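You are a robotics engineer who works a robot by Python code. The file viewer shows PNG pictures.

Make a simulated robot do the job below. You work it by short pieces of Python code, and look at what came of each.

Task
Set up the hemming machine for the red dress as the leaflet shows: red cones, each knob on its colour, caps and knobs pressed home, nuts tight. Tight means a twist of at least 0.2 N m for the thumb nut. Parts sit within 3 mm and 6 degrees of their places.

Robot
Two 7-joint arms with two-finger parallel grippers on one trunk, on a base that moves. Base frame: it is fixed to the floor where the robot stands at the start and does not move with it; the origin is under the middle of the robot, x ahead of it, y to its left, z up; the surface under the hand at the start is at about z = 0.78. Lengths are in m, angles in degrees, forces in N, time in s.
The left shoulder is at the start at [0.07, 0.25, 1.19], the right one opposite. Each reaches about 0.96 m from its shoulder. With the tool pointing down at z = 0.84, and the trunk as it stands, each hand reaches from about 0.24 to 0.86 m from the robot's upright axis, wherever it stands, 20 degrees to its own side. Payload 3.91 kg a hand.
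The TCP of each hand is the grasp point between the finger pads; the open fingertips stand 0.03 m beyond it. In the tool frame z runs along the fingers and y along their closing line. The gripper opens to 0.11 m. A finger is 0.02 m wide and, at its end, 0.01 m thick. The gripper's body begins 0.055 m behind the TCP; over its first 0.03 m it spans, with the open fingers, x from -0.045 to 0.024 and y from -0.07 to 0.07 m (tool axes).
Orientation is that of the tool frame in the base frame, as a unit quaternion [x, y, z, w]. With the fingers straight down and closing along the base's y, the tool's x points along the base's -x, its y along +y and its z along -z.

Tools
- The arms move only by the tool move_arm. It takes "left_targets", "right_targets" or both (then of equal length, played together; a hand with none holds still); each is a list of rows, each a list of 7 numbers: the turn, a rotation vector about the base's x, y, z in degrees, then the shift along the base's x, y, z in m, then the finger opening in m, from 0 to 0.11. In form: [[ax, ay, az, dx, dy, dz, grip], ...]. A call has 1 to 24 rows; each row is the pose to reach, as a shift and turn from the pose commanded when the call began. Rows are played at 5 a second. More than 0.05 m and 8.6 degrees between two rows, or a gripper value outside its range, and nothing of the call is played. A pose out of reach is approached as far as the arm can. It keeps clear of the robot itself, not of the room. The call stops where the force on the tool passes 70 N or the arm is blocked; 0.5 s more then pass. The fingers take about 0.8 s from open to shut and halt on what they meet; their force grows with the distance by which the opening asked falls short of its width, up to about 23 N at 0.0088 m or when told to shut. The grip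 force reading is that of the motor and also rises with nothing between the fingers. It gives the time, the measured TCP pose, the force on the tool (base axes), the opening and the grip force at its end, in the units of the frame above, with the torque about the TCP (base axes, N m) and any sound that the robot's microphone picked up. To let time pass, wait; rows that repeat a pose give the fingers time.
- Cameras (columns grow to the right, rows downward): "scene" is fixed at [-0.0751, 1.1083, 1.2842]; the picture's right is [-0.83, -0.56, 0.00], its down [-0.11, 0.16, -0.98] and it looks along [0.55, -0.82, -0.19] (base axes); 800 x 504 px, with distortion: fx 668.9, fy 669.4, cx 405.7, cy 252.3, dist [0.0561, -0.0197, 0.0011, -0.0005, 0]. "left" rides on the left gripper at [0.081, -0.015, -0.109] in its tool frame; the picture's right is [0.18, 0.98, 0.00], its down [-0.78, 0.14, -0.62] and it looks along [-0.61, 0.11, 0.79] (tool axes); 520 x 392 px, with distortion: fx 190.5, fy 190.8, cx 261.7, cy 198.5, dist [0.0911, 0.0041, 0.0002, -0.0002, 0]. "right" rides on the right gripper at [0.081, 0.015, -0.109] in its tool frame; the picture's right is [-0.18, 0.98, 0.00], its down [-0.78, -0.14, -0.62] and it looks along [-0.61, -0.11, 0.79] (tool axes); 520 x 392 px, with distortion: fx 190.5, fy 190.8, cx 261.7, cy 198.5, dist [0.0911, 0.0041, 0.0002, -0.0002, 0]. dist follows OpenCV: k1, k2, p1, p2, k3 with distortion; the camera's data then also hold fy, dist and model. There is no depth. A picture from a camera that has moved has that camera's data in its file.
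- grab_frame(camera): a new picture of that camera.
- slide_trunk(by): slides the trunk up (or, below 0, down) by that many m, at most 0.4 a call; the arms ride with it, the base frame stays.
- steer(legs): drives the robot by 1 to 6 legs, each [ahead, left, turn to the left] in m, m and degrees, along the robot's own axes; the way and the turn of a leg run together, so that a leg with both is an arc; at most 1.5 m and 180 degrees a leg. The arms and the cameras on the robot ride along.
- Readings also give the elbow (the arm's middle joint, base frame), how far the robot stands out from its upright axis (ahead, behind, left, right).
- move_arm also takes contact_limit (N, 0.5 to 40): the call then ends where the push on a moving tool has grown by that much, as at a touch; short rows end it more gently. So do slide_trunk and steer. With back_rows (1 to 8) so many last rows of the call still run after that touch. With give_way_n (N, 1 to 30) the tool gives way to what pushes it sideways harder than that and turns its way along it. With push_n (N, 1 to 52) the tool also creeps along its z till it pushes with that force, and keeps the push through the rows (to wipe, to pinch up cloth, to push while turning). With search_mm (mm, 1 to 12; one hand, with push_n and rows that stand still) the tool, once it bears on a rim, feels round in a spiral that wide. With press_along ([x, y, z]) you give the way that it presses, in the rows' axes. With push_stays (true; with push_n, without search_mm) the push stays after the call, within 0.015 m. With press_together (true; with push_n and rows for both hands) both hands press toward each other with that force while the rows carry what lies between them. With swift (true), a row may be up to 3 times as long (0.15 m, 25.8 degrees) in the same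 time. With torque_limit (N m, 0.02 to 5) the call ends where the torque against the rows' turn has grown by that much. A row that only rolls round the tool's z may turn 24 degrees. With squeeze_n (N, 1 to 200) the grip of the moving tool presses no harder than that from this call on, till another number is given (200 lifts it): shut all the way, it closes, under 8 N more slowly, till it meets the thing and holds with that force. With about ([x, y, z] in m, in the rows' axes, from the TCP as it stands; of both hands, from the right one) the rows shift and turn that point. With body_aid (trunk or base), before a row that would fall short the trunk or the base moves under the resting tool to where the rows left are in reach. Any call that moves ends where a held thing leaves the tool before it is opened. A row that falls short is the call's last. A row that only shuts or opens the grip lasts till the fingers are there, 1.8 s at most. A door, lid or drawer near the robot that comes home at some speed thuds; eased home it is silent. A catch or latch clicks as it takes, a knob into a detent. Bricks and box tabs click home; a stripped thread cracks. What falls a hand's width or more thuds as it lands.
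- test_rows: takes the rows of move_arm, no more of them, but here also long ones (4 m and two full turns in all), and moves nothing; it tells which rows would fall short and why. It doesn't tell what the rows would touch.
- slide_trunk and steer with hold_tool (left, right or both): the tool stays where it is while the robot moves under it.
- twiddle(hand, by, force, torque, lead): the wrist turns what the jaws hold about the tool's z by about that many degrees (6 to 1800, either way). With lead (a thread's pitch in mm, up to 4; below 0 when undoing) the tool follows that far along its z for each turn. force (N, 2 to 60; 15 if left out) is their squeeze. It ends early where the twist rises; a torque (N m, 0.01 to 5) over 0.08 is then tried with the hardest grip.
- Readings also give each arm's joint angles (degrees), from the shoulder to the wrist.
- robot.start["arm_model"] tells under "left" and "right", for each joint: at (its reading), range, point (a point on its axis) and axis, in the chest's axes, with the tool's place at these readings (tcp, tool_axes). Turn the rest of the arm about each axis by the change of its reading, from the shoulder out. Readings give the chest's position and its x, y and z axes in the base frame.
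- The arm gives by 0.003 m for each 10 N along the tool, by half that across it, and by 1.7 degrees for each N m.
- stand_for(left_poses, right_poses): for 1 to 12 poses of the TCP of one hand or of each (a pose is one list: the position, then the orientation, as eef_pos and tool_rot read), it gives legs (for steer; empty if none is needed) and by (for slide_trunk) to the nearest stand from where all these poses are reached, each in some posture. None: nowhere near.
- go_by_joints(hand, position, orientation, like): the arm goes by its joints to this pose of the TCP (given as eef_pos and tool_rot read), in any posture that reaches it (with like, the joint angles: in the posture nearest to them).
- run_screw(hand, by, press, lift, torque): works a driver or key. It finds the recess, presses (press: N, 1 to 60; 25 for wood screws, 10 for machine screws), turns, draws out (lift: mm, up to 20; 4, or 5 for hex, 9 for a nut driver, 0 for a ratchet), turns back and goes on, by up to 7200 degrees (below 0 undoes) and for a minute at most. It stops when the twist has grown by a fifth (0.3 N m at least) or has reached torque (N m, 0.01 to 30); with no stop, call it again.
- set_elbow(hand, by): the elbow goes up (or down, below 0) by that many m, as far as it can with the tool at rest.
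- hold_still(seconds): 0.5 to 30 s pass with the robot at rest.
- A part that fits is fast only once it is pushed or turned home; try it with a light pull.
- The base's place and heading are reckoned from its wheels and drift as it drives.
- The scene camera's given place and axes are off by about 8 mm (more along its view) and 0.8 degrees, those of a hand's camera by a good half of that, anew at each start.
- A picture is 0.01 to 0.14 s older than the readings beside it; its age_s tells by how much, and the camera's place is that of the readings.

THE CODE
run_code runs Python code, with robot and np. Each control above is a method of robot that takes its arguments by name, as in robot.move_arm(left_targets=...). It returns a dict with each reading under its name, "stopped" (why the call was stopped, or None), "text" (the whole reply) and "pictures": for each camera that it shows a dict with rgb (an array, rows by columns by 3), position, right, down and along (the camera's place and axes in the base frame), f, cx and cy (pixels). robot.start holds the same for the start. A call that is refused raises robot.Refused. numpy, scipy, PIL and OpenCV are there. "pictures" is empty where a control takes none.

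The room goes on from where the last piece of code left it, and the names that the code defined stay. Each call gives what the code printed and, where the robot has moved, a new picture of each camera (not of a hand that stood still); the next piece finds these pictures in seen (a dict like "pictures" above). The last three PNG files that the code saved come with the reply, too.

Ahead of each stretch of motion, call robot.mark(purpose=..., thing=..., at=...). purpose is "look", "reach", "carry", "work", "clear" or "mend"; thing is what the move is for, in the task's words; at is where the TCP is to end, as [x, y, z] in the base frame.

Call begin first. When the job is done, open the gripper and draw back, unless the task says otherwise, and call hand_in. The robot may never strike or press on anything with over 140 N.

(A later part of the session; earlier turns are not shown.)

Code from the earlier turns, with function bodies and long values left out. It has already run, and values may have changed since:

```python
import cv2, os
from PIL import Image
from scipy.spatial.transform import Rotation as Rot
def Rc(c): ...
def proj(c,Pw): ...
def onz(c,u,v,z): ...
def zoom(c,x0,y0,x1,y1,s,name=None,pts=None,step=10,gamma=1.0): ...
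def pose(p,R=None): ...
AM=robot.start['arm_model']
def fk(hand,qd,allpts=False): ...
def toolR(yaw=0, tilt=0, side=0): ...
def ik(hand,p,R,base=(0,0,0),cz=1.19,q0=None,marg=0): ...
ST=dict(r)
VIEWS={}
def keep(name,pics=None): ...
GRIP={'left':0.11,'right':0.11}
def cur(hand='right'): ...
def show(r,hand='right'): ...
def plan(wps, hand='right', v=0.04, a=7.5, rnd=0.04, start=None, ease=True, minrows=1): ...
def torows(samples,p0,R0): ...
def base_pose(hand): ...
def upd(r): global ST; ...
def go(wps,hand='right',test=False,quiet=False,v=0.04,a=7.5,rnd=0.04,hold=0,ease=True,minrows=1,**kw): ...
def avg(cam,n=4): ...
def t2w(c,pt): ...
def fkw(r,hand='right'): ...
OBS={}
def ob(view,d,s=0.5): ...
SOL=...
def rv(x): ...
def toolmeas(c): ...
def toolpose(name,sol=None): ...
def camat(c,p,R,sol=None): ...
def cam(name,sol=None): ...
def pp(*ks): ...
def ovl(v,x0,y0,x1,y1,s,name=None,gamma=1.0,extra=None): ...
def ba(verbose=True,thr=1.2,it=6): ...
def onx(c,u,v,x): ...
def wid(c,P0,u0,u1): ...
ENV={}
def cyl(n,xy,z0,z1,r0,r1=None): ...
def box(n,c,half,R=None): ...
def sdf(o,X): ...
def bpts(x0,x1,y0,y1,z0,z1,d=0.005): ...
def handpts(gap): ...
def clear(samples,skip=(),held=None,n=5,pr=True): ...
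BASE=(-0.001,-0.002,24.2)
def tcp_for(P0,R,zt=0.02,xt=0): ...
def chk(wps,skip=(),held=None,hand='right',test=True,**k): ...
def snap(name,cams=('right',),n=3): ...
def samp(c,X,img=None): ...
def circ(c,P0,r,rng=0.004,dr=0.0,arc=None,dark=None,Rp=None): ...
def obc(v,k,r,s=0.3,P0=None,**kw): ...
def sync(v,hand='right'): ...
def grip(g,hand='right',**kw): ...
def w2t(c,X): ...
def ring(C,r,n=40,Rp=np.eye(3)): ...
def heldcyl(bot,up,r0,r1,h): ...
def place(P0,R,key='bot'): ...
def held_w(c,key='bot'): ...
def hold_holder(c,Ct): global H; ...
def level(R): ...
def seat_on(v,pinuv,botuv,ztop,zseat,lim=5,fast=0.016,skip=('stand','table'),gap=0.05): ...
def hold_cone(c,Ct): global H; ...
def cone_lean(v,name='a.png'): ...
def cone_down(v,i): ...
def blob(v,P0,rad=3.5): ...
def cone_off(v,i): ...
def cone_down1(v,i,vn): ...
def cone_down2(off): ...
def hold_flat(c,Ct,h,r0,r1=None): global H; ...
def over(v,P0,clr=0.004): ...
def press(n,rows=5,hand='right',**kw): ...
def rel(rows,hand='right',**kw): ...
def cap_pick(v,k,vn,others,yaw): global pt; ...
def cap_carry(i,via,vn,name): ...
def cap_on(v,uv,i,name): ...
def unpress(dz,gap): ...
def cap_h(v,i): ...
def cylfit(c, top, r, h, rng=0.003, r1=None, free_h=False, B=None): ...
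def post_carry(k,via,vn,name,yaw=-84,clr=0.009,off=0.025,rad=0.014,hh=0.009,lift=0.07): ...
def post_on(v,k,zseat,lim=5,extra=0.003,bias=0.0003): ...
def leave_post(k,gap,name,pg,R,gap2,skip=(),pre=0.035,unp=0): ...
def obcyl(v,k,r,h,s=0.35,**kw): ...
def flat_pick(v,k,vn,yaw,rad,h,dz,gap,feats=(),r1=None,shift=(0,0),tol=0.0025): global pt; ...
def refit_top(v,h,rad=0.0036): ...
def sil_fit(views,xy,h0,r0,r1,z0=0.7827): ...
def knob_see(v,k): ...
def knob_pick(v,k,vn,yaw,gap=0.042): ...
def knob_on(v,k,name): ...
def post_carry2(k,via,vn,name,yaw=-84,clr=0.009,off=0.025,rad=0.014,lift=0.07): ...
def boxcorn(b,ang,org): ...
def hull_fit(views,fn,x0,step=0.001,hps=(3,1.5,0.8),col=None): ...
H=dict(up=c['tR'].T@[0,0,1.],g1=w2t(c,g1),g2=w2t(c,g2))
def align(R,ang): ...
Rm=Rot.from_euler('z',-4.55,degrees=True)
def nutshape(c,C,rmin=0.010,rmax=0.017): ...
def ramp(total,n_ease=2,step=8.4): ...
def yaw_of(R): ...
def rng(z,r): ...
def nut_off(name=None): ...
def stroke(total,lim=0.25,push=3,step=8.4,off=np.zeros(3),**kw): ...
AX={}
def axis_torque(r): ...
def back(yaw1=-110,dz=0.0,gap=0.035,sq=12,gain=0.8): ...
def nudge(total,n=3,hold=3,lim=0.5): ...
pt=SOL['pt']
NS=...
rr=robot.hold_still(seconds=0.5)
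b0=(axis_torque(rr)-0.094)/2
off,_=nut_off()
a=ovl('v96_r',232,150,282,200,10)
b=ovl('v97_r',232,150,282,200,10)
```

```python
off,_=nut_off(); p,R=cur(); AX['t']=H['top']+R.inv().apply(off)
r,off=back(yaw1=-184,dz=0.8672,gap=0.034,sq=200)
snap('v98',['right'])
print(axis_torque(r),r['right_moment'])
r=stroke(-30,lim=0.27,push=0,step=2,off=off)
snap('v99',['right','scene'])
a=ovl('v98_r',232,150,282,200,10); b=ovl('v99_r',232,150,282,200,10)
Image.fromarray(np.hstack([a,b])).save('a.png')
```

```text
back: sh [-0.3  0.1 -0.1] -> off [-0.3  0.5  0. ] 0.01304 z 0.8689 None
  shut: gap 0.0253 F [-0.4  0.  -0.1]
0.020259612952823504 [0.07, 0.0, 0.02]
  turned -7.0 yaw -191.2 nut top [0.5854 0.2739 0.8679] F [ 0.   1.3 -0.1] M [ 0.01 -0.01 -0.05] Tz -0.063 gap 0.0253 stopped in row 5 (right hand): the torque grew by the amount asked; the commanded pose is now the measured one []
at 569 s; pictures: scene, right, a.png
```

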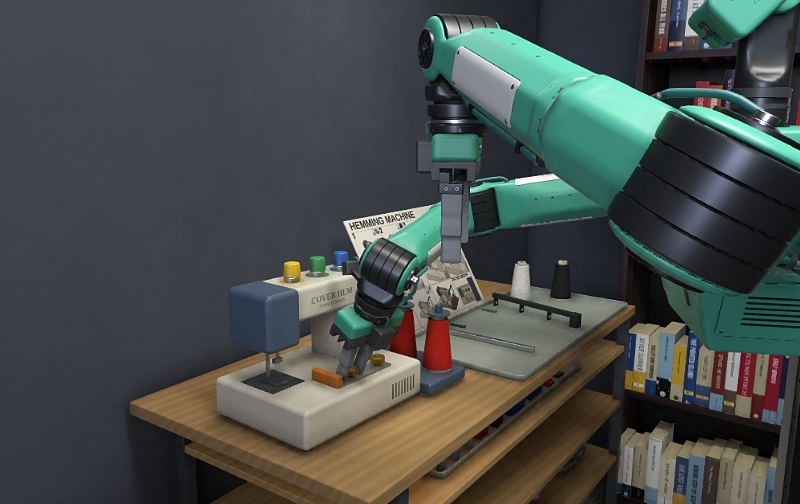

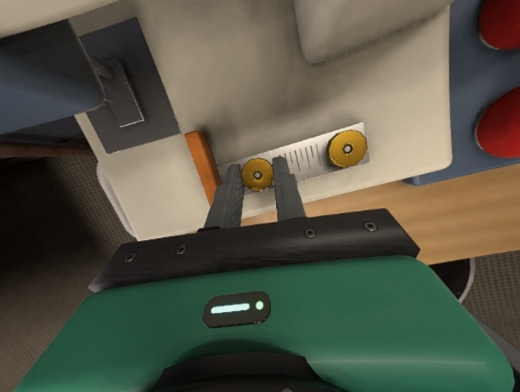

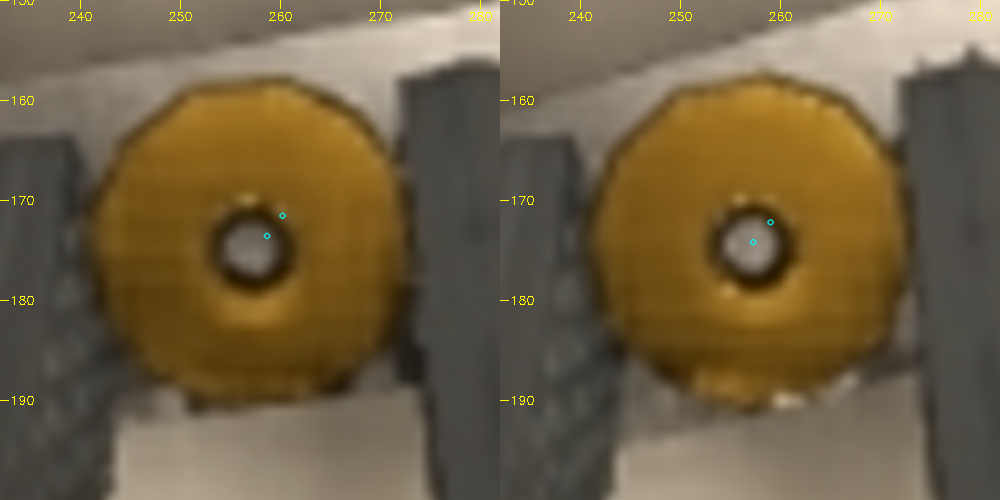

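```python
cyl('N2',pt['s2t'],0.853,0.868,0.0135)
def seen_in(X,maxd=0.6,n=12):
    out=[]
    for v in VIEWS:
        if not v.endswith('_r'): continue
        c=cam(v); d=np.array(X)-c['position']; z=d@c['along']
        if z<0.03: continue
        u,w=proj(c,X)[0]
        if 12<u<508 and 12<w<(215 if 80<u<440 else 260) and np.linalg.norm(d)<maxd and z/np.linalg.norm(d)>0.5: out.append((round(np.linalg.norm(d),3),v,int(u),int(w)))
    return sorted(out)[:n]
print(pt['sock'],[k for k in OBS if k[1]=='sock'])
L=seen_in(pt['sock'],n=16); print(L)
ims=[]
for d,v,u,w in L:
    im=zoom(cam(v),u-20,w-20,u+20,w+20,7,pts=proj(cam(v),pt['sock']),step=0,gamma=0.7); cv2.putText(im,v,(5,15),0,0.5,(255,255,0),1); ims.append(im)
while len(ims)%4: ims.append(ims[0]*0)
Image.fromarray(np.vstack([np.hstack(ims[i:i+4]) for i in range(0,len(ims),4)])).save('a.png')
print(seen_in(pt['mf'])); print(seen_in(pt['mn']))
```

```text
[0.7865 0.0364 0.8431] [('v1_r', 'sock'), ('v2_l', 'sock'), ('v0_l', 'sock'), ('v0_r', 'sock'), ('v2_r', 'sock'), ('v5_r', 'sock'), ('v9_r', 'sock'), ('v13_r', 'sock'), ('v16_r', 'sock'), ('v25_r', 'sock'), ('v27_r', 'sock'), ('v37_r', 'sock'), ('v42_r', 'sock'), ('v43_r', 'sock'), ('v50_r', 'sock'), ('v53_r', 'sock'), ('v56_r', 'sock'), ('v60_r', 'sock')]
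[(np.float64(0.153), 'v14_r', 358, 118), (np.float64(0.201), 'v18_r', 333, 141), (np.float64(0.202), 'v17_r', 334, 142), (np.float64(0.24), 'v44_r', 326, 127), (np.float64(0.242), 'v27_r', 442, 123), (np.float64(0.255), 'v26_r', 429, 127), (np.float64(0.259), 'v42_r', 316, 85), (np.float64(0.262), 'v43_r', 322, 120), (np.float64(0.275), 'v39_r', 412, 111), (np.float64(0.287), 'v13_r', 309, 119), (np.float64(0.291), 'v37_r', 405, 71), (np.float64(0.318), 'v9_r', 372, 81), (np.float64(0.341), 'v16_r', 310, 149), (np.float64(0.363), 'v5_r', 468, 76), (np.float64(0.366), 'v25_r', 363, 136), (np.float64(0.384), 'v180_r', 317, 185)]
[(np.float64(0.139), 'v46_r', 294, 122), (np.float64(0.171), 'v45_r', 286, 105), (np.float64(0.238), 'v15_r', 330, 211), (np.float64(0.254), 'v3_r', 238, 56), (np.float64(0.257), 'v54_r', 377, 199), (np.float64(0.3), 'v19_r', 482, 173), (np.float64(0.503), 'v1_r', 221, 152), (np.float64(0.572), 'v0_r', 329, 183)]
[(np.float64(0.14), 'v49_r', 263, 129), (np.float64(0.176), 'v48_r', 268, 117), (np.float64(0.184), 'v72_r', 410, 156), (np.float64(0.189), 'v67_r', 174, 59), (np.float64(0.216), 'v71_r', 381, 162), (np.float64(0.221), 'v66_r', 196, 83), (np.float64(0.252), 'v54_r', 180, 213), (np.float64(0.269), 'v8_r', 13, 24), (np.float64(0.345), 'v3_r', 52, 134), (np.float64(0.452), 'v1_r', 237, 28), (np.float64(0.481), 'v0_r', 335, 89)]
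at 569 s; pictures: a.png
```

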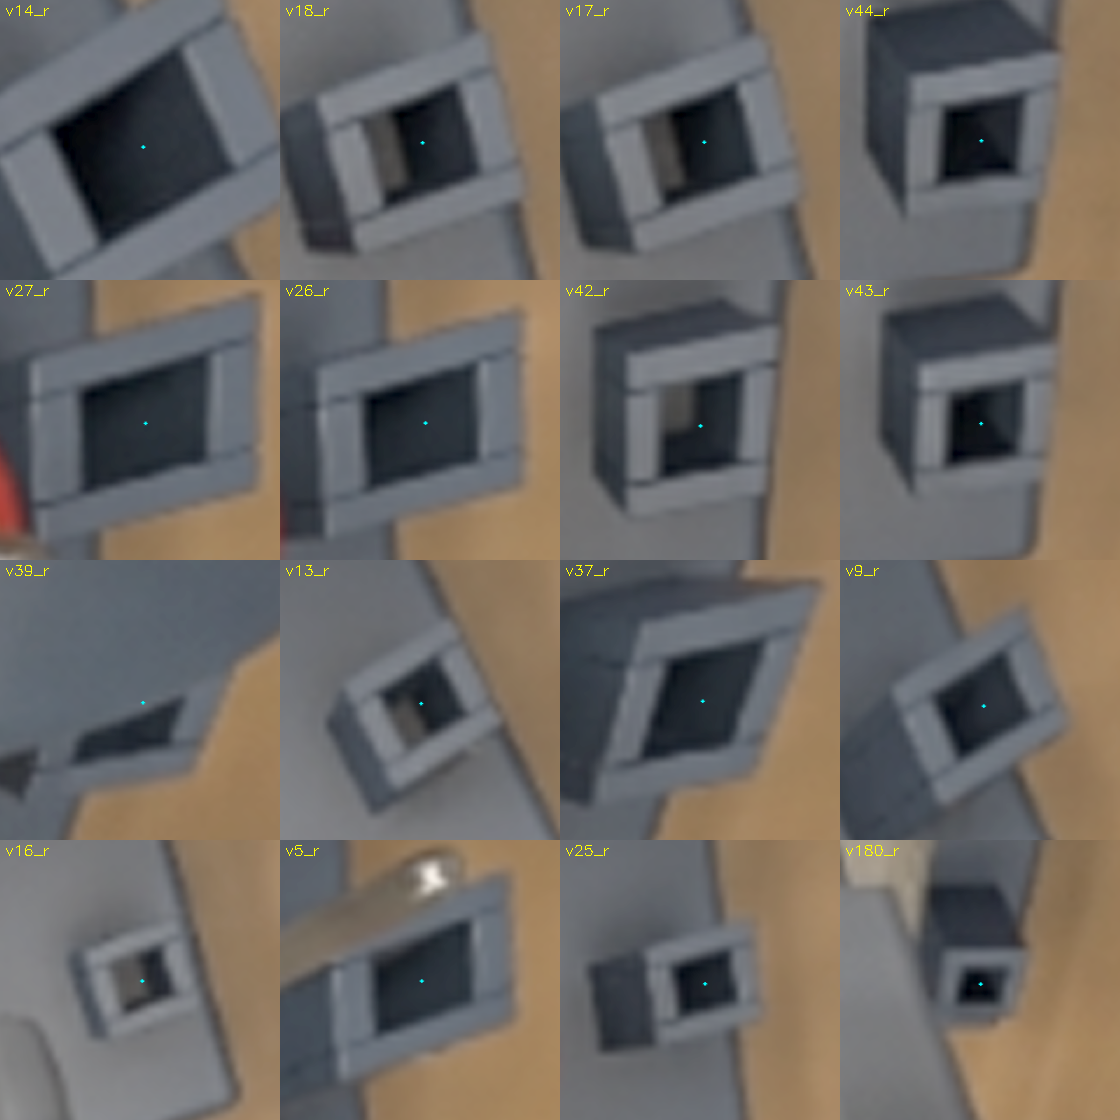

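```python
def orth(c,C,half,px=0.00005,R=Rm,gamma=0.7):
    n=int(2*half/px); g=(np.arange(n)+0.5)*px-half; A,B=np.meshgrid(g,g)
    X=np.array(C)+R.apply(np.c_[-B.ravel(),-A.ravel(),0*A.ravel()]); uv=proj(c,X).astype(np.float32)
    im=cv2.remap(c['rgb'],uv[:,0].reshape(n,n),uv[:,1].reshape(n,n),cv2.INTER_CUBIC); im=(255*(im/255.)**gamma).astype(np.uint8)
    for k in range(-int(half*1000)//2*2,int(half*1000)+1,2):
        i=int((k*0.001+half)/px); cv2.line(im,(i,0),(i,5 if k%10 else 14),(255,255,0),1); cv2.line(im,(0,i),(5 if k%10 else 14,i),(255,255,0),1)
    cv2.drawMarker(im,(n//2,n//2),(0,255,255),cv2.MARKER_CROSS,9,1)
    return im
r1=np.hstack([orth(cam(v),pt['sock'],0.015,0.0001) for v in('v14_r','v18_r','v44_r','v27_r')])
Rq=Rot.from_euler('z',-1,degrees=True)
r2=np.hstack([orth(cam(v),np.r_[pt[k][:2],0.7947],0.015,0.0001,Rq) for v,k in(('v46_r','mf'),('v45_r','mf'),('v49_r','mn'),('v48_r','mn'))])
Image.fromarray(np.vstack([r1,r2])).save('a.png'); print(pt['mf'],pt['mn'])
ims=[]
for v,k in(('v46_r','mf'),('v15_r','mf'),('v49_r','mn'),('v72_r','mn')):
    u,w=proj(cam(v),pt[k])[0]; ims.append(zoom(cam(v),int(u)-25,int(w)-25,int(u)+25,int(w)+25,6,step=0))
Image.fromarray(np.hstack(ims)).save('b.png')
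```

```text
[ 0.6765 -0.1999  0.7942] [ 0.4481 -0.195   0.7942]
at 569 s; pictures: a.png, b.png
```

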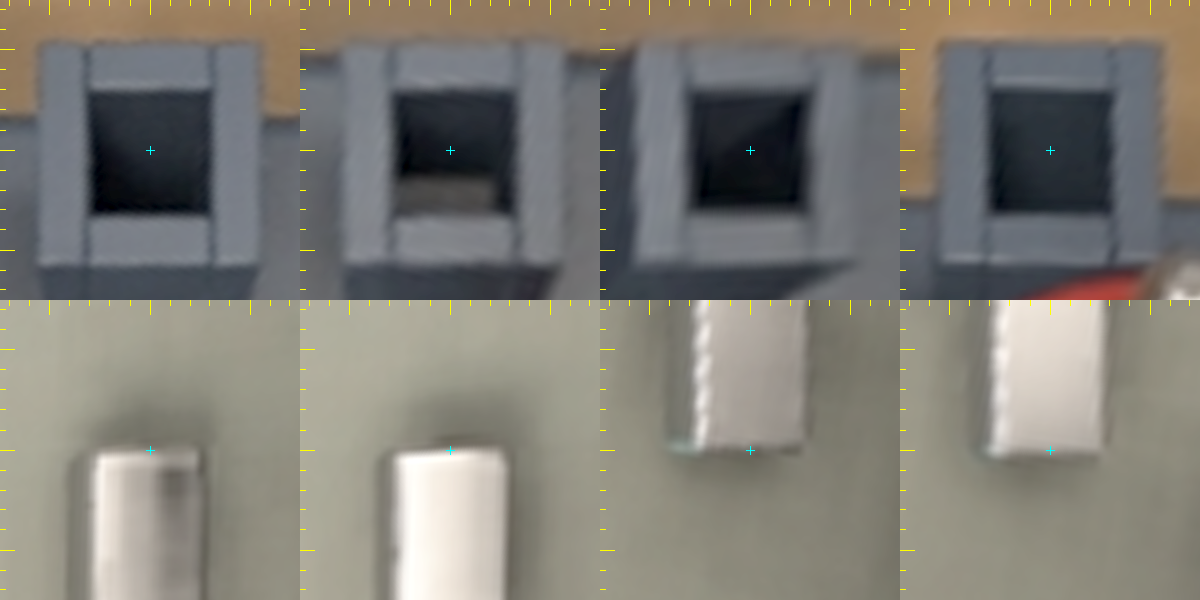

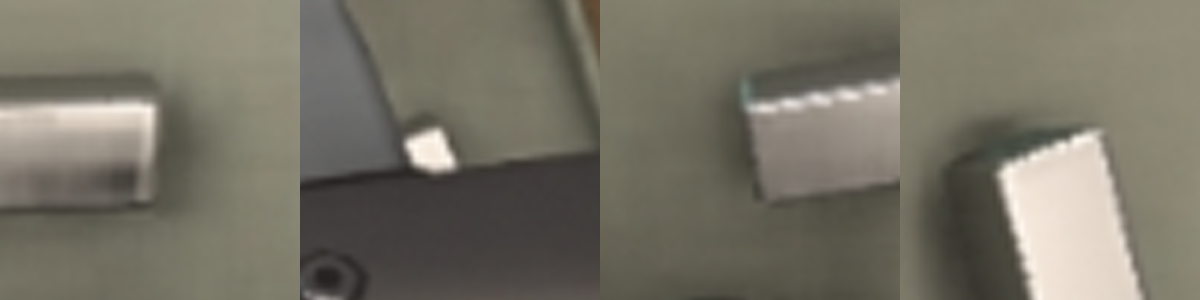

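```python
rng_=np.random.default_rng(0)
def ikall(hand,p,R,cz=1.18,n=10,marg=4):
    rg=np.array(AM[hand]['range']); out=[]
    seeds=[np.array(ST[hand+'_joint angles'])]+[rg[:,0]+(rg[:,1]-rg[:,0])*rng_.random(7) for _ in range(n)]
    for s in seeds:
        q,e=ik(hand,p,R,BASE,cz=cz,q0=s,marg=marg)
        if e<1: out.append(q)
    return out
def visible(cp,X,skip=('sock','stand')):
    P=cp+np.linspace(0.05,0.97,80)[:,None]*(np.array(X)-cp)
    return min((round(float(sdf(o,P).min())*1000,1),k) for k,o in ENV.items() if k not in skip)
md=(pt['mf']-pt['mn']); ML=np.linalg.norm(md); md/=ML; my=np.degrees(np.arctan2(md[1],md[0])); print(ML,my)
print('final')
for yaw in(-4.55,85.45,-94.55):
  for tilt in(35,45):
    for d in(0.15,0.18):
        R=toolR(yaw,tilt); G=np.r_[pt['sock'][:2],0.8065+d]; p=tcp_for(G,R,0.028)
        cl=clear([(p,R,0.03)],pr=False,n=2); cp=p+[0,0,0.04]+R.apply([0.081,0.015,-0.109])
        s=ikall('right',p,R,n=4); sl=ikall('left',p,R,n=4)
        print(yaw,tilt,d,cl,visible(cp,pt['sock']),'R',[np.round(q).astype(int).tolist() for q in s[:2]],'L',[np.round(q).astype(int).tolist() for q in sl[:1]])
```

```text
0.22847050413413675 -1.2403344886111511
final
-4.55 35 0.15 [(13.9, 'wheel', 'body', 0), (15.9, 'arm', 'body', 0)] (2.9, 'CAP3') R [[119, 28, -143, 94, 75, -52, 100]] L []
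-4.55 35 0.18 [(38.2, 'wheel', 'cam', 0), (41.0, 'arm', 'body', 0)] (7.7, 'CAP3') R [[100, 41, -107, 95, -119, 76, -92], [43, -11, 7, 95, 151, 102, -168]] L []
-4.55 45 0.15 [(0.2, 'wheel', 'body', 0), (13.3, 'arm', 'body', 0)] (-2.2, 'CAP3') R [[35, -10, 4, 99, -29, -90, 16], [116, 30, -139, 99, 57, -60, 112]] L [[88, -15, -100, 54, -123, 51, -123]]
-4.55 45 0.18 [(23.4, 'wheel', 'cam', 0), (29.4, 'arm', 'body', 0)] (1.4, 'CAP3') R [[121, 28, -143, 100, -118, 57, -69], [70, 41, -68, 100, -148, 93, -102]] L [[91, -15, -99, 55, -120, 52, -124]]
85.45 35 0.15 [(7.8, 'leaf', 'body', 0), (41.6, 'CAP3', 'fing', 0)] (40.0, 'leaf') R [[65, 47, -57, 79, -88, 72, 142], [80, 51, -81, 79, 105, -61, -39]] L []
85.45 35 0.18 [(20.2, 'leaf', 'body', 0), (62.1, 'CAPh3', 'fing', 0)] (44.7, 'leaf') R [[67, 47, -56, 79, -88, 75, 144], [116, -12, 138, 79, 86, 74, 59]] L []
85.45 45 0.15 [(-1.6, 'leaf', 'body', 0), (40.7, 'CAP3', 'fing', 0)] (32.8, 'leaf') R [[60, 50, -54, 80, -81, 64, 137], [73, 54, -75, 80, -69, 55, 134]] L []
85.45 45 0.18 [(10.5, 'leaf', 'body', 0), (61.2, 'CAPh3', 'fing', 0)] (38.0, 'leaf') R [[63, 50, -54, 81, -81, 66, 139], [60, 49, -48, 81, 96, -69, -41]] L []
-94.55 35 0.15 [(12.4, 'arm', 'body', 0), (21.1, 'wheel', 'body', 0)] (50.5, 'C3') R [[91, 15, -104, 45, -98, 111, -34]] L []
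-94.55 35 0.18 [(39.7, 'arm', 'body', 0), (45.9, 'wheel', 'body', 0)] (50.6, 'C3') R [[96, 15, -109, 46, -93, 111, -35], [98, 14, -116, 46, -87, 108, -35]] L []
-94.55 45 0.15 [(8.6, 'arm', 'body', 0), (17.0, 'wheel', 'body', 0)] (50.5, 'C3') R [[94, 7, -123, 36, -88, 111, -39], [94, 7, -123, 36, -88, 111, -39]] L []
-94.55 45 0.18 [(27.6, 'arm', 'body', 0), (34.7, 'wheel', 'body', 0)] (50.5, 'C3') R [[98, 6, -128, 37, -82, 111, -39], [98, 6, -128, 37, -82, 111, -39]] L []
at 569 s; pictures: none, as the robot has not moved
```

```python
for tilt in(-45,-55):
  for d in(0.15,0.18):
    R=toolR(my-180,tilt); G=pt['mf']-md*d; G[2]=0.7827+0.0115; p=tcp_for(G,R,0.027)
    print(tilt,d,np.round(p,3),clear([(p,R,0.03)],skip=('mast',),pr=False,n=2))
    for cz in(1.18,1.28,1.38):
        s=ikall('right',p,R,cz=cz,n=8); print('   R',cz,[np.round(q).astype(int).tolist() for q in s[:4]])
    s=ikall('left',p,R,n=6); print('   L',[np.round(q).astype(int).tolist() for q in s[:3]])
```

```text
-45 0.15 [ 0.507 -0.196  0.813] [(3.9, 'table', 'fing', 0), (46.2, 'rim', 'body', 0)]
   R 1.18 [[87, 72, -143, 139, -2, -79, -55], [62, 77, -115, 139, -3, -78, -64]]
   R 1.28 [[73, 60, -143, 125, -8, -78, -42], [15, 69, -73, 125, -13, -72, -70]]
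   R 1.38 [[-28, 28, -11, 109, -22, -48, -114], [164, 131, 143, 109, 156, 58, 94], [-3, 57, -56, 109, -22, -63, -74]]
   L []
-45 0.18 [ 0.477 -0.196  0.813] [(3.9, 'table', 'fing', 0), (30.8, 'rim', 'body', 0)]
   R 1.18 []
   R 1.28 [[166, 118, 137, 128, -18, -72, -81], [-19, 59, -37, 128, -19, -70, -85], [163, 119, 140, 128, -19, -71, -84], [-35, 13, 4, 128, -13, -55, -142]]
   R 1.38 [[30, 60, -102, 112, -20, -73, -52], [56, 52, -136, 112, -14, -78, -35], [-21, 47, -35, 112, -27, -59, -87], [-33, 20, -5, 112, -24, -45, -122]]
   L []
-55 0.15 [ 0.504 -0.196  0.81 ] [(3.2, 'table', 'fing', 0), (29.6, 'rim', 'body', 0)]
   R 1.18 [[36, 76, -94, 137, -18, -84, -65], [-13, 68, -39, 137, 159, 78, 99], [79, 68, -143, 137, -14, -89, -49], [-15, 68, -36, 137, 159, 78, 98]]
   R 1.28 [[-20, 55, -34, 123, -31, -67, -83], [68, 56, -143, 123, -17, -89, -37], [35, 67, -102, 123, 155, 82, 125], [-19, 56, -36, 123, 149, 68, 98]]
   R 1.38 [[166, 131, 136, 106, -39, -61, -73], [44, 54, -122, 106, 156, 82, 141], [-21, 43, -33, 106, -41, -56, -81], [-23, 40, -29, 106, -42, -53, -84]]
   L []
-55 0.18 [ 0.474 -0.196  0.81 ] [(3.2, 'table', 'fing', 0), (14.5, 'rim', 'body', 0)]
   R 1.18 [[45, 74, -108, 140, -21, -90, -60], [-30, 58, -23, 140, -26, -76, -91]]
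   R 1.28 [[166, 120, 132, 125, 146, 74, 105], [-28, 51, -30, 125, 144, 66, 94], [-32, 45, -23, 125, 144, 62, 88], [-33, 42, -19, 125, 144, 60, 84]]
   R 1.38 [[-28, 37, -26, 108, -46, -53, -85], [-35, 9, 1, 108, 140, 30, 60], [29, 56, -106, 108, -30, -82, -46], [-27, 39, -28, 108, -45, -54, -83]]
   L []
at 569 s; pictures: none, as the robot has not moved
```

```python
E=np.r_[pt['mn'][:2],0.7827]; md=np.r_[md[:2],0]; side=np.cross(md,[0,0,1.])
Rp=toolR(my,-15); G0=E+md*0.2+[0,0,0.0077]; pg=tcp_for(G0,Rp,0.0265)
print(pg,'lowest',R.apply([0,0,0]),(Rp.apply(handpts(0.03)['fing'])+pg)[:,2].min()-0.7827)
clear([(pg,Rp,0.03)],skip=('mast',))
def arc(th):
    G=E+Rot.from_rotvec(side*np.radians(th)).apply(G0-E); R=toolR(my,-15-th*0.45); return tcp_for(G,R,0.0265),R
for th in(10,20,30,42):
    p,R=arc(th); q,e=ik('right',p,R,BASE,cz=1.18,q0=[50,80,-85,100,-85,70,-115]); print(th,np.round(p,3),np.round(q),round(e,1),clear([(p,R,0.011)],skip=('mast',),pr=False,n=2))
p0,R0=cur()
W1=[(p0+[-0.006,0,0.035],R0,0.034,0.02),(np.array([0.545,0.2,0.99]),toolR(-160,-20),0.034),(np.array([0.55,0.02,1.02]),toolR(-95,-12),0.032),(np.array([0.60,-0.15,0.97]),toolR(-30,-12),0.03),(pg+[-0.004,0.004,0.07],Rp,0.03),(pg+[0,0,0.035],Rp,0.03,0.02)]
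GRIP['right']=0.034
chk(W1,skip=('bed','plate','s1b','s2b','N2','fence'))
GRIP['right']=0.012
```

```text
[ 0.6549 -0.1995  0.816 ] lowest [0. 0. 0.] 0.0018604786795143324
clear [(3.1, 'table', 'fing', 0), (30.7, 'rib1', 'fing', 0), (40.4, 'leaf', 'body', 0), (45.3, 'rimB', 'fing', 0), (141.5, 'stand', 'body', 0)]
10 [ 0.652 -0.199  0.85 ] [  66.   66.  -80.   91.  -85.   90. -131.] 0.0 [(37.0, 'table', 'fing', 0), (48.0, 'leaf', 'wrist', 0)]
20 [ 0.644 -0.199  0.883] [  68.   67.  -79.   92.  -81.   96. -130.] 0.0 [(57.5, 'leaf', 'wrist', 0), (69.8, 'table', 'fing', 0)]
30 [ 0.63  -0.199  0.913] [  69.   67.  -78.   93.  -76.  102. -129.] 0.0 [(65.9, 'leaf', 'wrist', 0), (100.3, 'table', 'fing', 0)]
42 [ 0.606 -0.198  0.944] [  70.   69.  -76.   95.  -70.  107. -126.] 0.0 [(82.1, 'leaf', 'wrist', 0), (132.5, 'table', 'fing', 0)]
clear [(26.3, 'mast', 'fing', 30), (29.1, 'N1', 'fing', 0), (33.7, 'arm', 'cam', 0), (38.1, 'table', 'fing', 30), (43.8, 'rib1', 'fing', 30)]
31 rows; right hand would fall short: row 22, 23, 24 (row 22: joint 6, 7 at its end (1 is at the shoulder); short by 0.005 m and 72.0 degrees; another posture of the arm reaches the last pose; with body_aid the robot looks for a place from which the rows are in reach)
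at 569 s; pictures: scene
```

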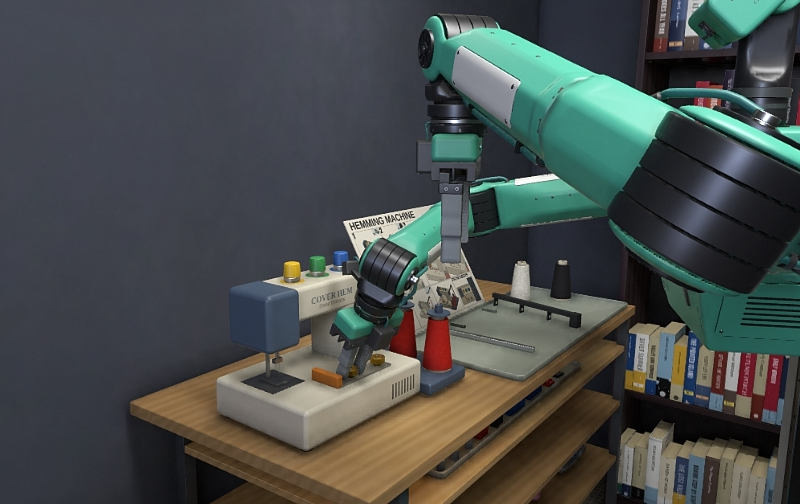

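```python
def test2(wps,hand='right',g=None,**k):
    p0,R0=base_pose(hand); sm=plan(wps,hand,start=(p0,R0,GRIP[hand] if g is None else g),**k)
    s2=sm if len(sm)<=24 else [sm[int(round(i))] for i in np.linspace(0,len(sm)-1,24)]
    rows=np.array(torows(s2,p0,R0)); prev=np.zeros(3)
    for rw in rows:
        a=np.linalg.norm(rw[:3])
        if a>1e-6:
            alt=rw[:3]*(a-360)/a
            if np.linalg.norm(alt-prev)<np.linalg.norm(rw[:3]-prev): rw[:3]=alt
        prev=rw[:3].copy()
    t=robot.test_rows(**{hand+'_targets':rows.tolist()}); print(len(sm),'rows;',t['text']); return t
t=test2(W1+[(pg,Rp)]+[arc(a) for a in(20,42)],g=0.034)
```

```text
35 rows; every row is in reach
at 569 s; pictures: scene
```

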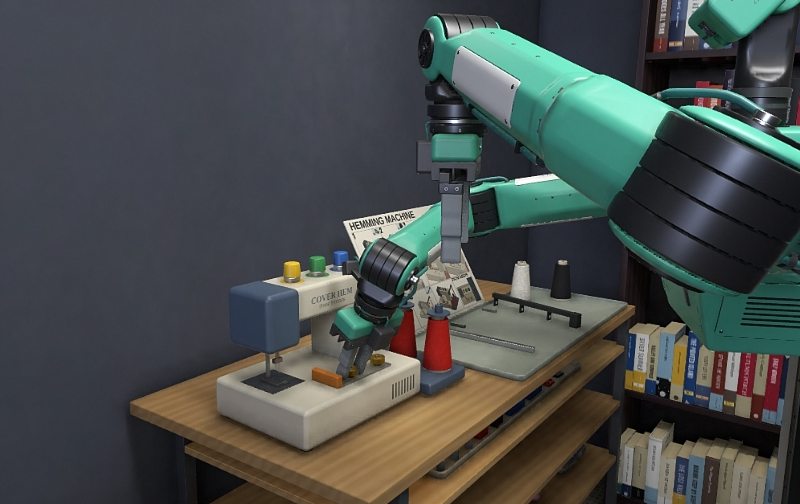

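```python
robot.mark(purpose='clear',thing='second thumb nut',at=[float(x) for x in W1[0][0]])
grip(0.034)
robot.mark(purpose='reach',thing='mast',at=[float(x) for x in pg])
r=go(W1)
snap('v100',['right','scene'])
c=cam('v100_r'); u,v=proj(c,pt['mf'])[0]; print(u,v)
ex=np.array([E+md*s+side*k*0.0056+[0,0,0.0113] for s in np.arange(0.1,0.23,0.016) for k in(1,-1)])
ovl('v100_r',200,70,320,230,6,'a.png',extra=ex)
```

```text
t 569.2 pos [0.5759 0.2755 0.8854] z [ 0.4157 -0.0838 -0.9056] x [ 0.8885 -0.1752  0.4241] F [-1.0, -0.2, 0.1] M [0.03, 0.01, 0.01] gap 0.0342 gf 0.0 
   q [80.2, 8.9, -93.8, 84.4, -122.6, 93.3, 112.4] stopped: None
   > right joints allow a turn about the tool's z of: [80.0, -290.0]
t 577.3 pos [ 0.6548 -0.2004  0.8497] z [-0.2618 -0.0019 -0.9651] x [-0.965   0.0164  0.2617] F [0.3, 0.0, 0.0] M [0.02, -0.01, -0.01] gap 0.0304 gf 0.1 
   q [72.4, 68.6, -87.8, 94.5, -86.1, 86.0, -129.8] stopped: None
   > right joints allow a turn about the tool's z of: [300.0, -40.0]
265.7756264441709 190.5877601215957
at 577 s; pictures: scene, right, a.png
```

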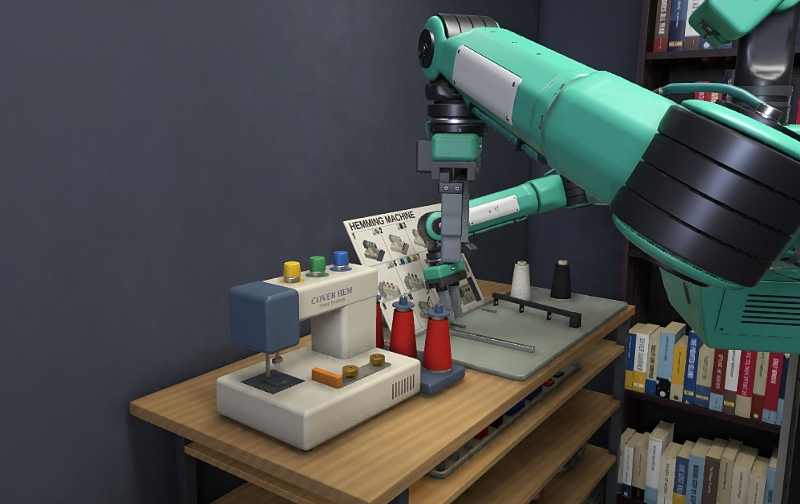

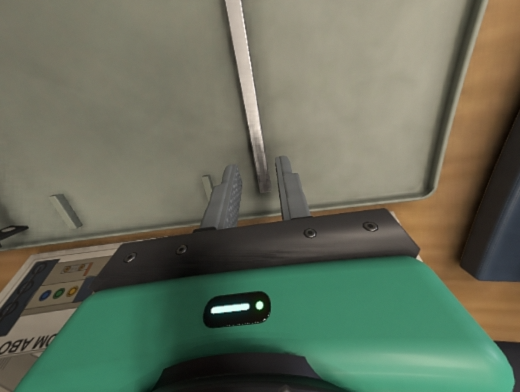

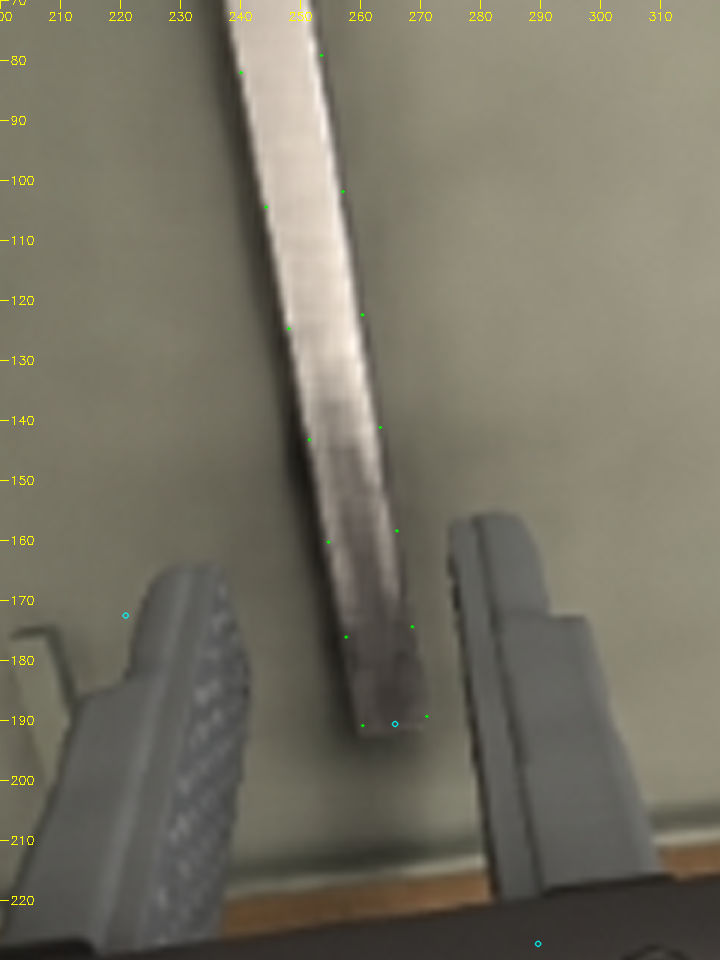

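```python
ob('v100_r',{'mf':(265.1,191.6,0.5)}); ba(False); pt=SOL['pt']; sync('v100_r'); print(base_pose('right')[0])
r=go([(pg+[0,0,0.016],Rp,0.024,0.012),(pg,Rp,0.022,0.006)],rnd=0.005,contact_limit=6)
if not r['stopped']:
    r=grip(0.0,squeeze_n=3)
snap('v101',['right','scene'])
ovl('v101_r',200,70,320,230,6,'a.png',extra=ex)
```

```text
v68_r rms 0.65 [('s1b', [1.2, -0.4]), ('s2b', [1.0, -0.6])]
[ 0.6549 -0.2003  0.8497]
t 579.1 pos [ 0.6542 -0.1987  0.8176] z [-0.2579  0.0031 -0.9662] x [-0.9659  0.0238  0.2579] F [-0.2, -0.4, -0.7] M [0.0, 0.01, 0.01] gap 0.0225 gf 0.1 
   q [69.4, 67.3, -88.4, 92.8, -87.2, 82.4, -130.2] stopped: None
   > right joints allow a turn about the tool's z of: [300.0, -40.0]
t 580.0 pos [ 0.6544 -0.1986  0.8174] z [-0.2617  0.0052 -0.9651] x [-0.9649  0.0235  0.2617] F [0.2, -0.9, -0.1] M [-0.04, -0.07, -0.01] gap 0.0117 gf 3.7 
   q [69.4, 67.2, -88.4, 92.6, -87.1, 82.5, -130.3] stopped: None
   > right joints allow a turn about the tool's z of: [300.0, -40.0]
at 580 s; pictures: scene, right, a.png
```

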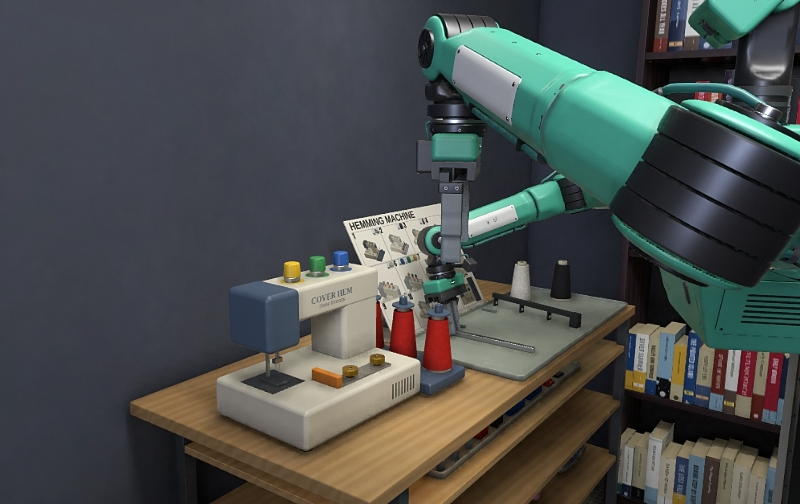

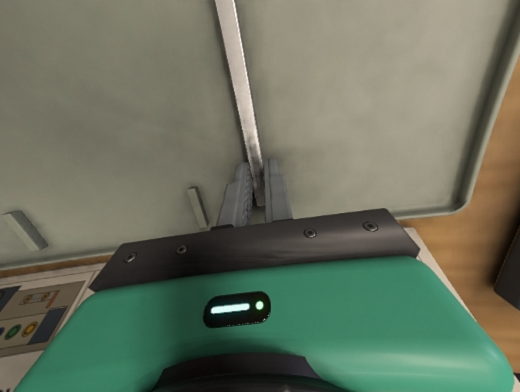

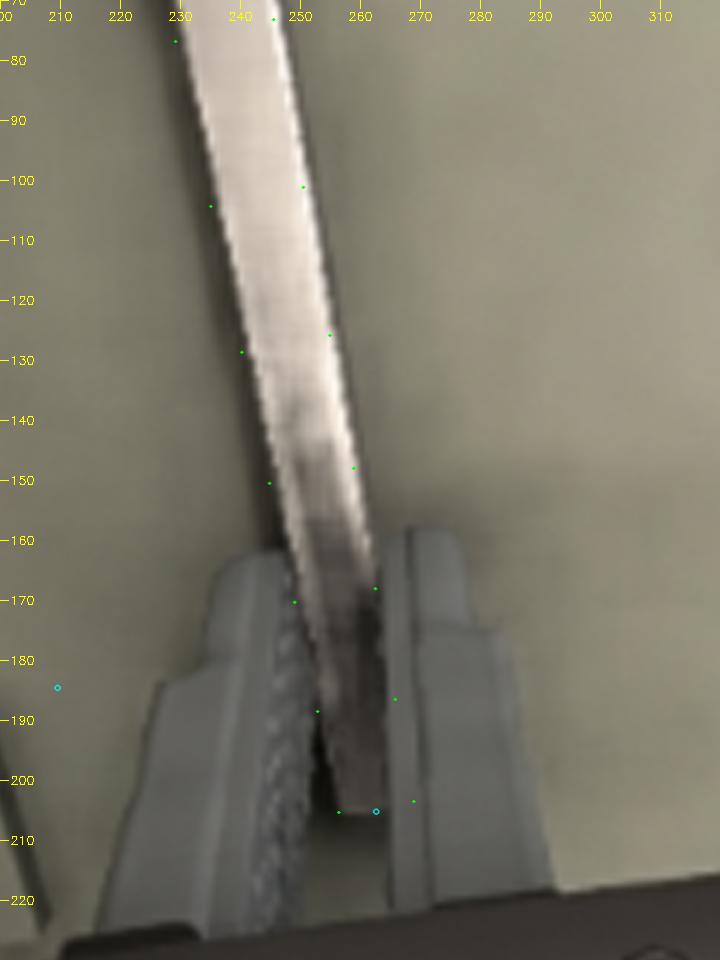

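```python
robot.mark(purpose='carry',thing='mast',at=[float(x) for x in arc(42)[0]])
r=go([(*arc(4),0.0),(*arc(8),0.0),(*arc(13),0.0)],v=0.015,rnd=0.005)
snap('v102',['right','scene'])
def mastline(th,L=0.2285): 
    Rr=Rot.from_rotvec(side*np.radians(th)); return np.array([E+Rr.apply(md*s+[0,0,0.006]) for s in np.linspace(0,L,9)])
cs_=cam('v102_s')
Image.fromarray(zoom(cs_,430,280,560,370,8,pts=proj(cs_,mastline(13)))).save('a.png')
ovl('v102_r',200,110,320,230,6,'b.png',extra=mastline(13))
```

```text
t 581.3 pos [ 0.6503 -0.1976  0.8619] z [-0.3579  0.0063 -0.9337] x [-0.9334  0.0232  0.358 ] F [0.3, 0.4, -1.1] M [0.0, -0.06, -0.01] gap 0.0117 gf 3.3 
   q [74.9, 67.4, -89.4, 92.0, -80.4, 90.3, -130.8] stopped: None
   > right joints allow a turn about the tool's z of: [300.0, -40.0]
at 581 s; pictures: scene, right, a.png, b.png
```

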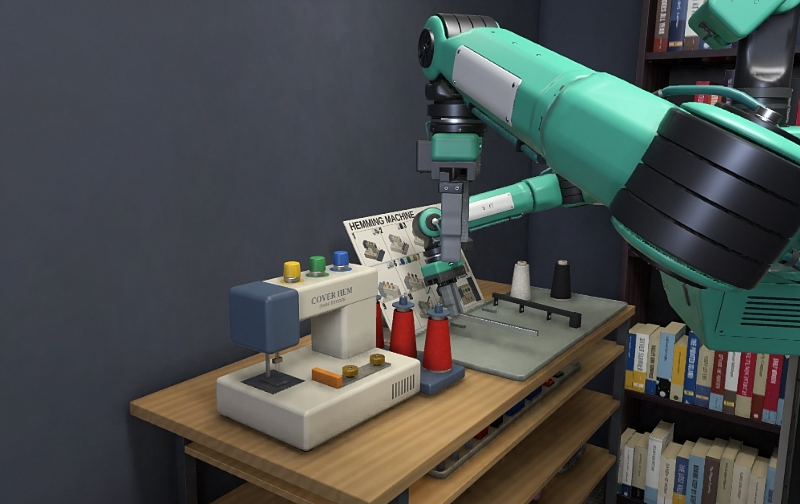

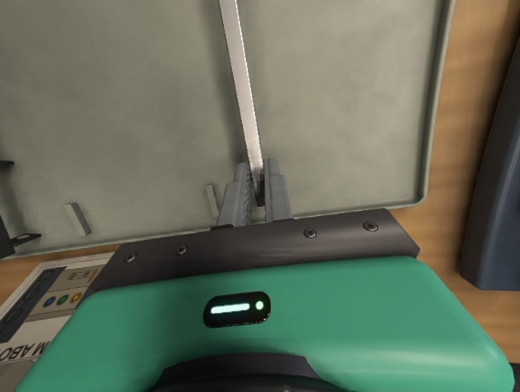

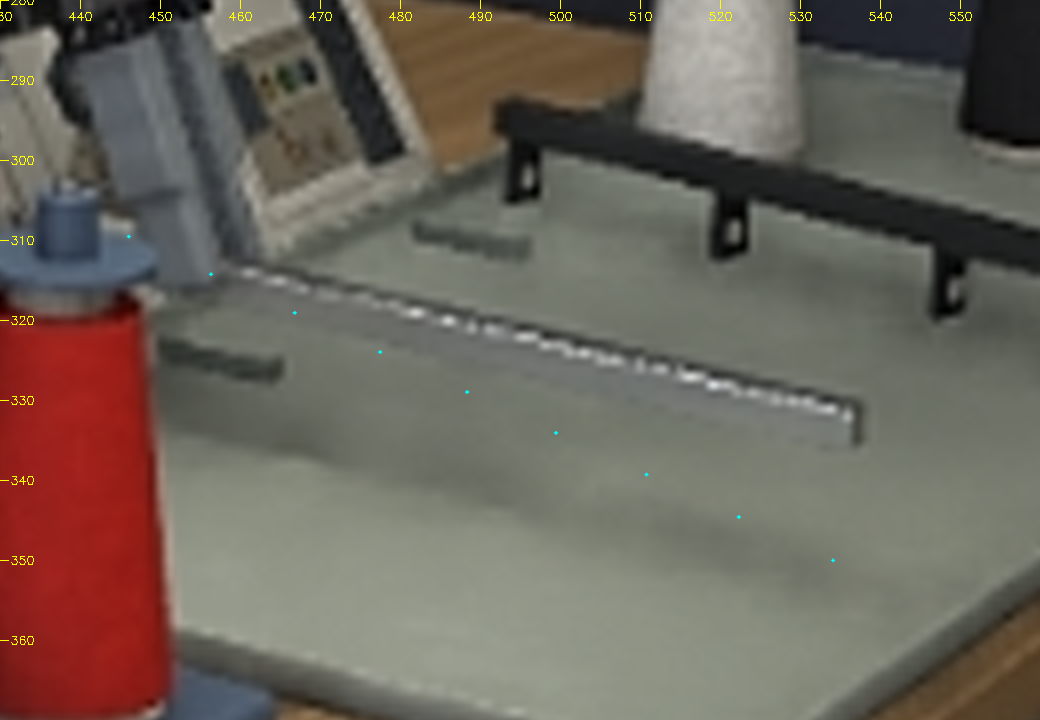

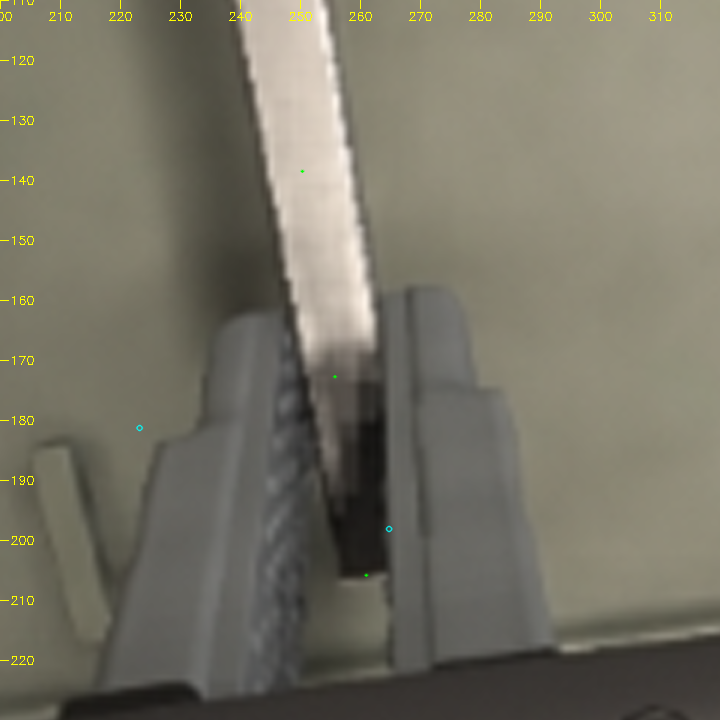

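```python
def on_plane(c,u,v,P0,n):
    A=onz(c,u,v,0.7); d=A-c['position']; t=np.dot(P0-c['position'],n)/np.dot(d,n); return c['position']+t*d
c=cam('v102_r'); G=c['tp']+c['tR']@[0,0,0.027]; ny=c['tR']@[0,1,0]
Xe=on_plane(cs_,536.3,333.4,G,ny); print(G,Xe,np.linalg.norm(Xe-G),np.degrees(np.arcsin((G-Xe)[2]/np.linalg.norm(Xe-G))))
inc=np.degrees(np.arcsin((G-Xe)[2]/np.linalg.norm(Xe-G)))
p0,R0=base_pose('right')
dth=12.3-inc
R1=Rot.from_rotvec(side*np.radians(dth))*R0; G1=p0+R0.apply([0,0,0.0265])
r=go([(tcp_for(G1,R1,0.0265),R1,0.0)],a=3.5,quiet=True)
r=grip(0.0,squeeze_n=1.5)
tl0=-15-13*0.45+dth
def arc2(th):
    G=E+Rot.from_rotvec(side*np.radians(th)).apply(G0-E); R=toolR(my,tl0-(th-13)*0.75); return tcp_for(G,R,0.0265),R
r=go([(*arc2(17),0.0),(*arc2(21),0.0)],v=0.012,a=2.5,rnd=0.005)
snap('v103',['right','scene'])
cs_=cam('v103_s')
Image.fromarray(zoom(cs_,430,280,560,370,8,pts=proj(cs_,mastline(21)))).save('a.png')
ovl('v103_r',200,110,320,230,6,'b.png',extra=mastline(21))
```

```text
[ 0.6409 -0.1973  0.8364] [ 0.4426 -0.1924  0.8274] 0.19860012523560738 2.5861571934779417
t 583.0 pos [ 0.6469 -0.1972  0.8614] z [-0.1931  0.0025 -0.9812] x [-0.9808  0.0259  0.1931] F [-0.3, 0.5, -0.4] M [-0.04, 0.01, 0.02] gap 0.0117 gf 2.5 
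   q [74.7, 71.0, -89.2, 99.8, -88.2, 84.0, -126.2] stopped: None
   > right joints allow a turn about the tool's z of: [290.0, -40.0]
t 584.2 pos [ 0.6405 -0.1983  0.8874] z [-0.2945  0.0075 -0.9556] x [-0.9553  0.0231  0.2946] F [0.0, -0.5, -0.2] M [-0.02, 0.01, 0.0] gap 0.012 gf 2.7 
   q [76.2, 70.5, -87.7, 98.0, -82.4, 90.3, -127.5] stopped: None
   > right joints allow a turn about the tool's z of: [300.0, -40.0]
at 584 s; pictures: scene, right, a.png, b.png
```

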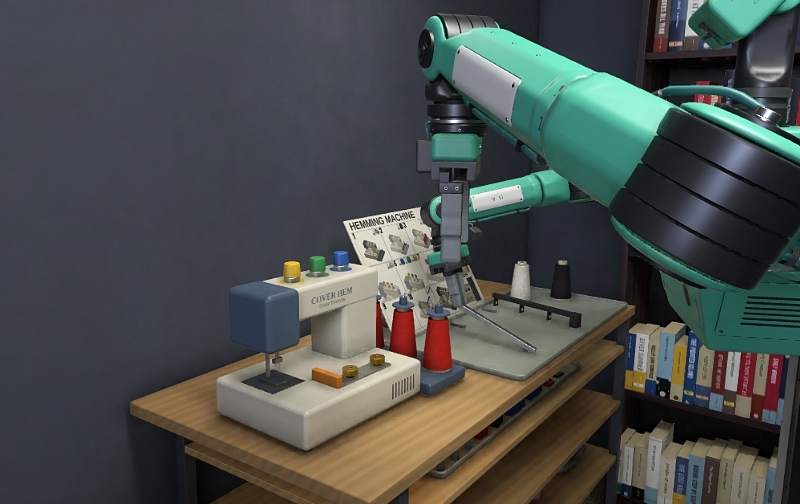

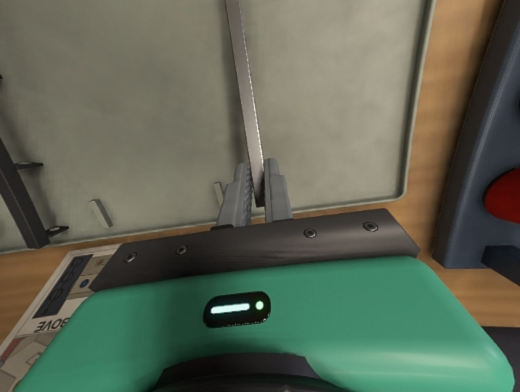

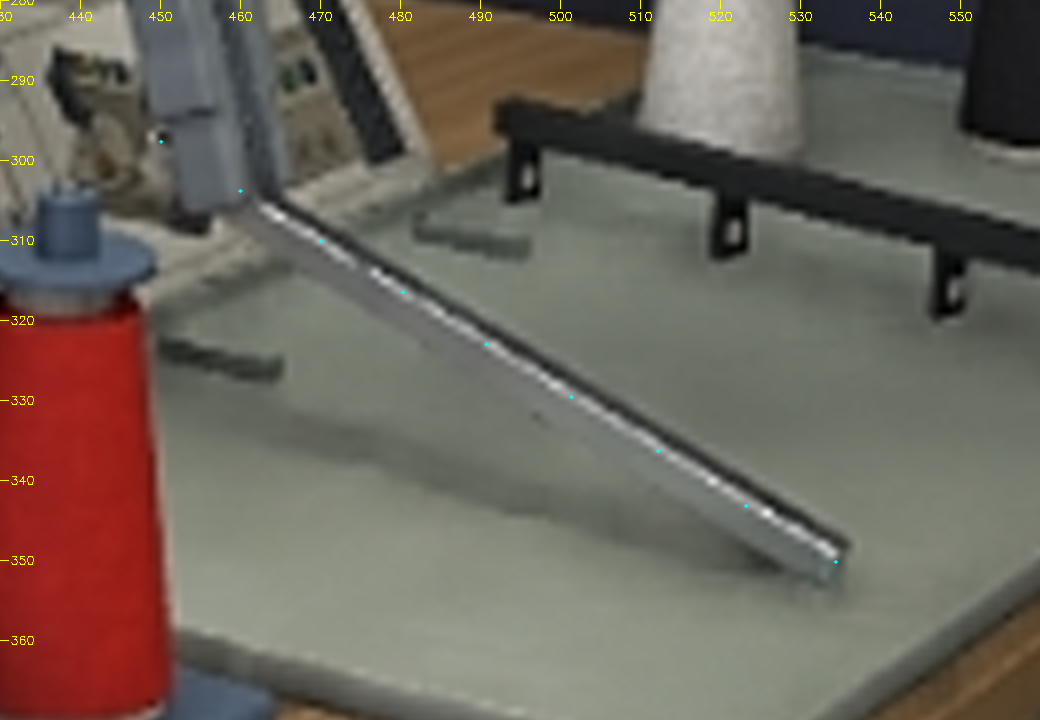

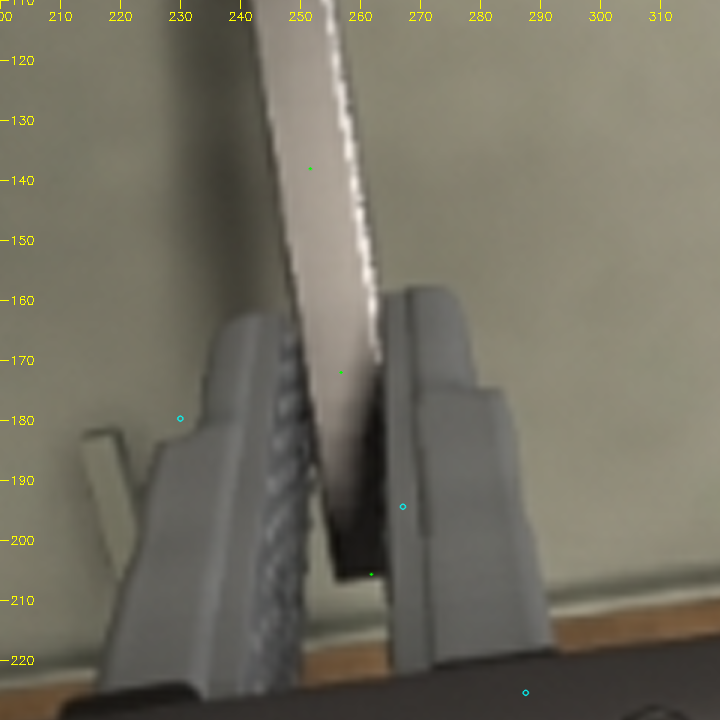

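```python
r=go([(*arc2(a),0.0) for a in(26,31,36,42)],v=0.014,a=3,rnd=0.005)
snap('v104',['right','scene'])
cs_=cam('v104_s')
Image.fromarray(zoom(cs_,430,250,560,370,7,pts=proj(cs_,mastline(42)))).save('a.png')
ovl('v104_r',190,0,330,230,4,'b.png',extra=mastline(42))
```

```text
t 586.1 pos [ 0.6068 -0.1983  0.9433] z [-0.546   0.0145 -0.8377] x [-0.8374  0.0207  0.5461] F [-0.7, 0.4, -0.4] M [0.0, -0.03, 0.03] gap 0.012 gf 2.6 
   q [78.6, 70.0, -85.1, 96.4, -68.2, 104.5, -125.7] stopped: None
   > right joints allow a turn about the tool's z of: [300.0, -40.0]
at 586 s; pictures: scene, right, a.png, b.png
```

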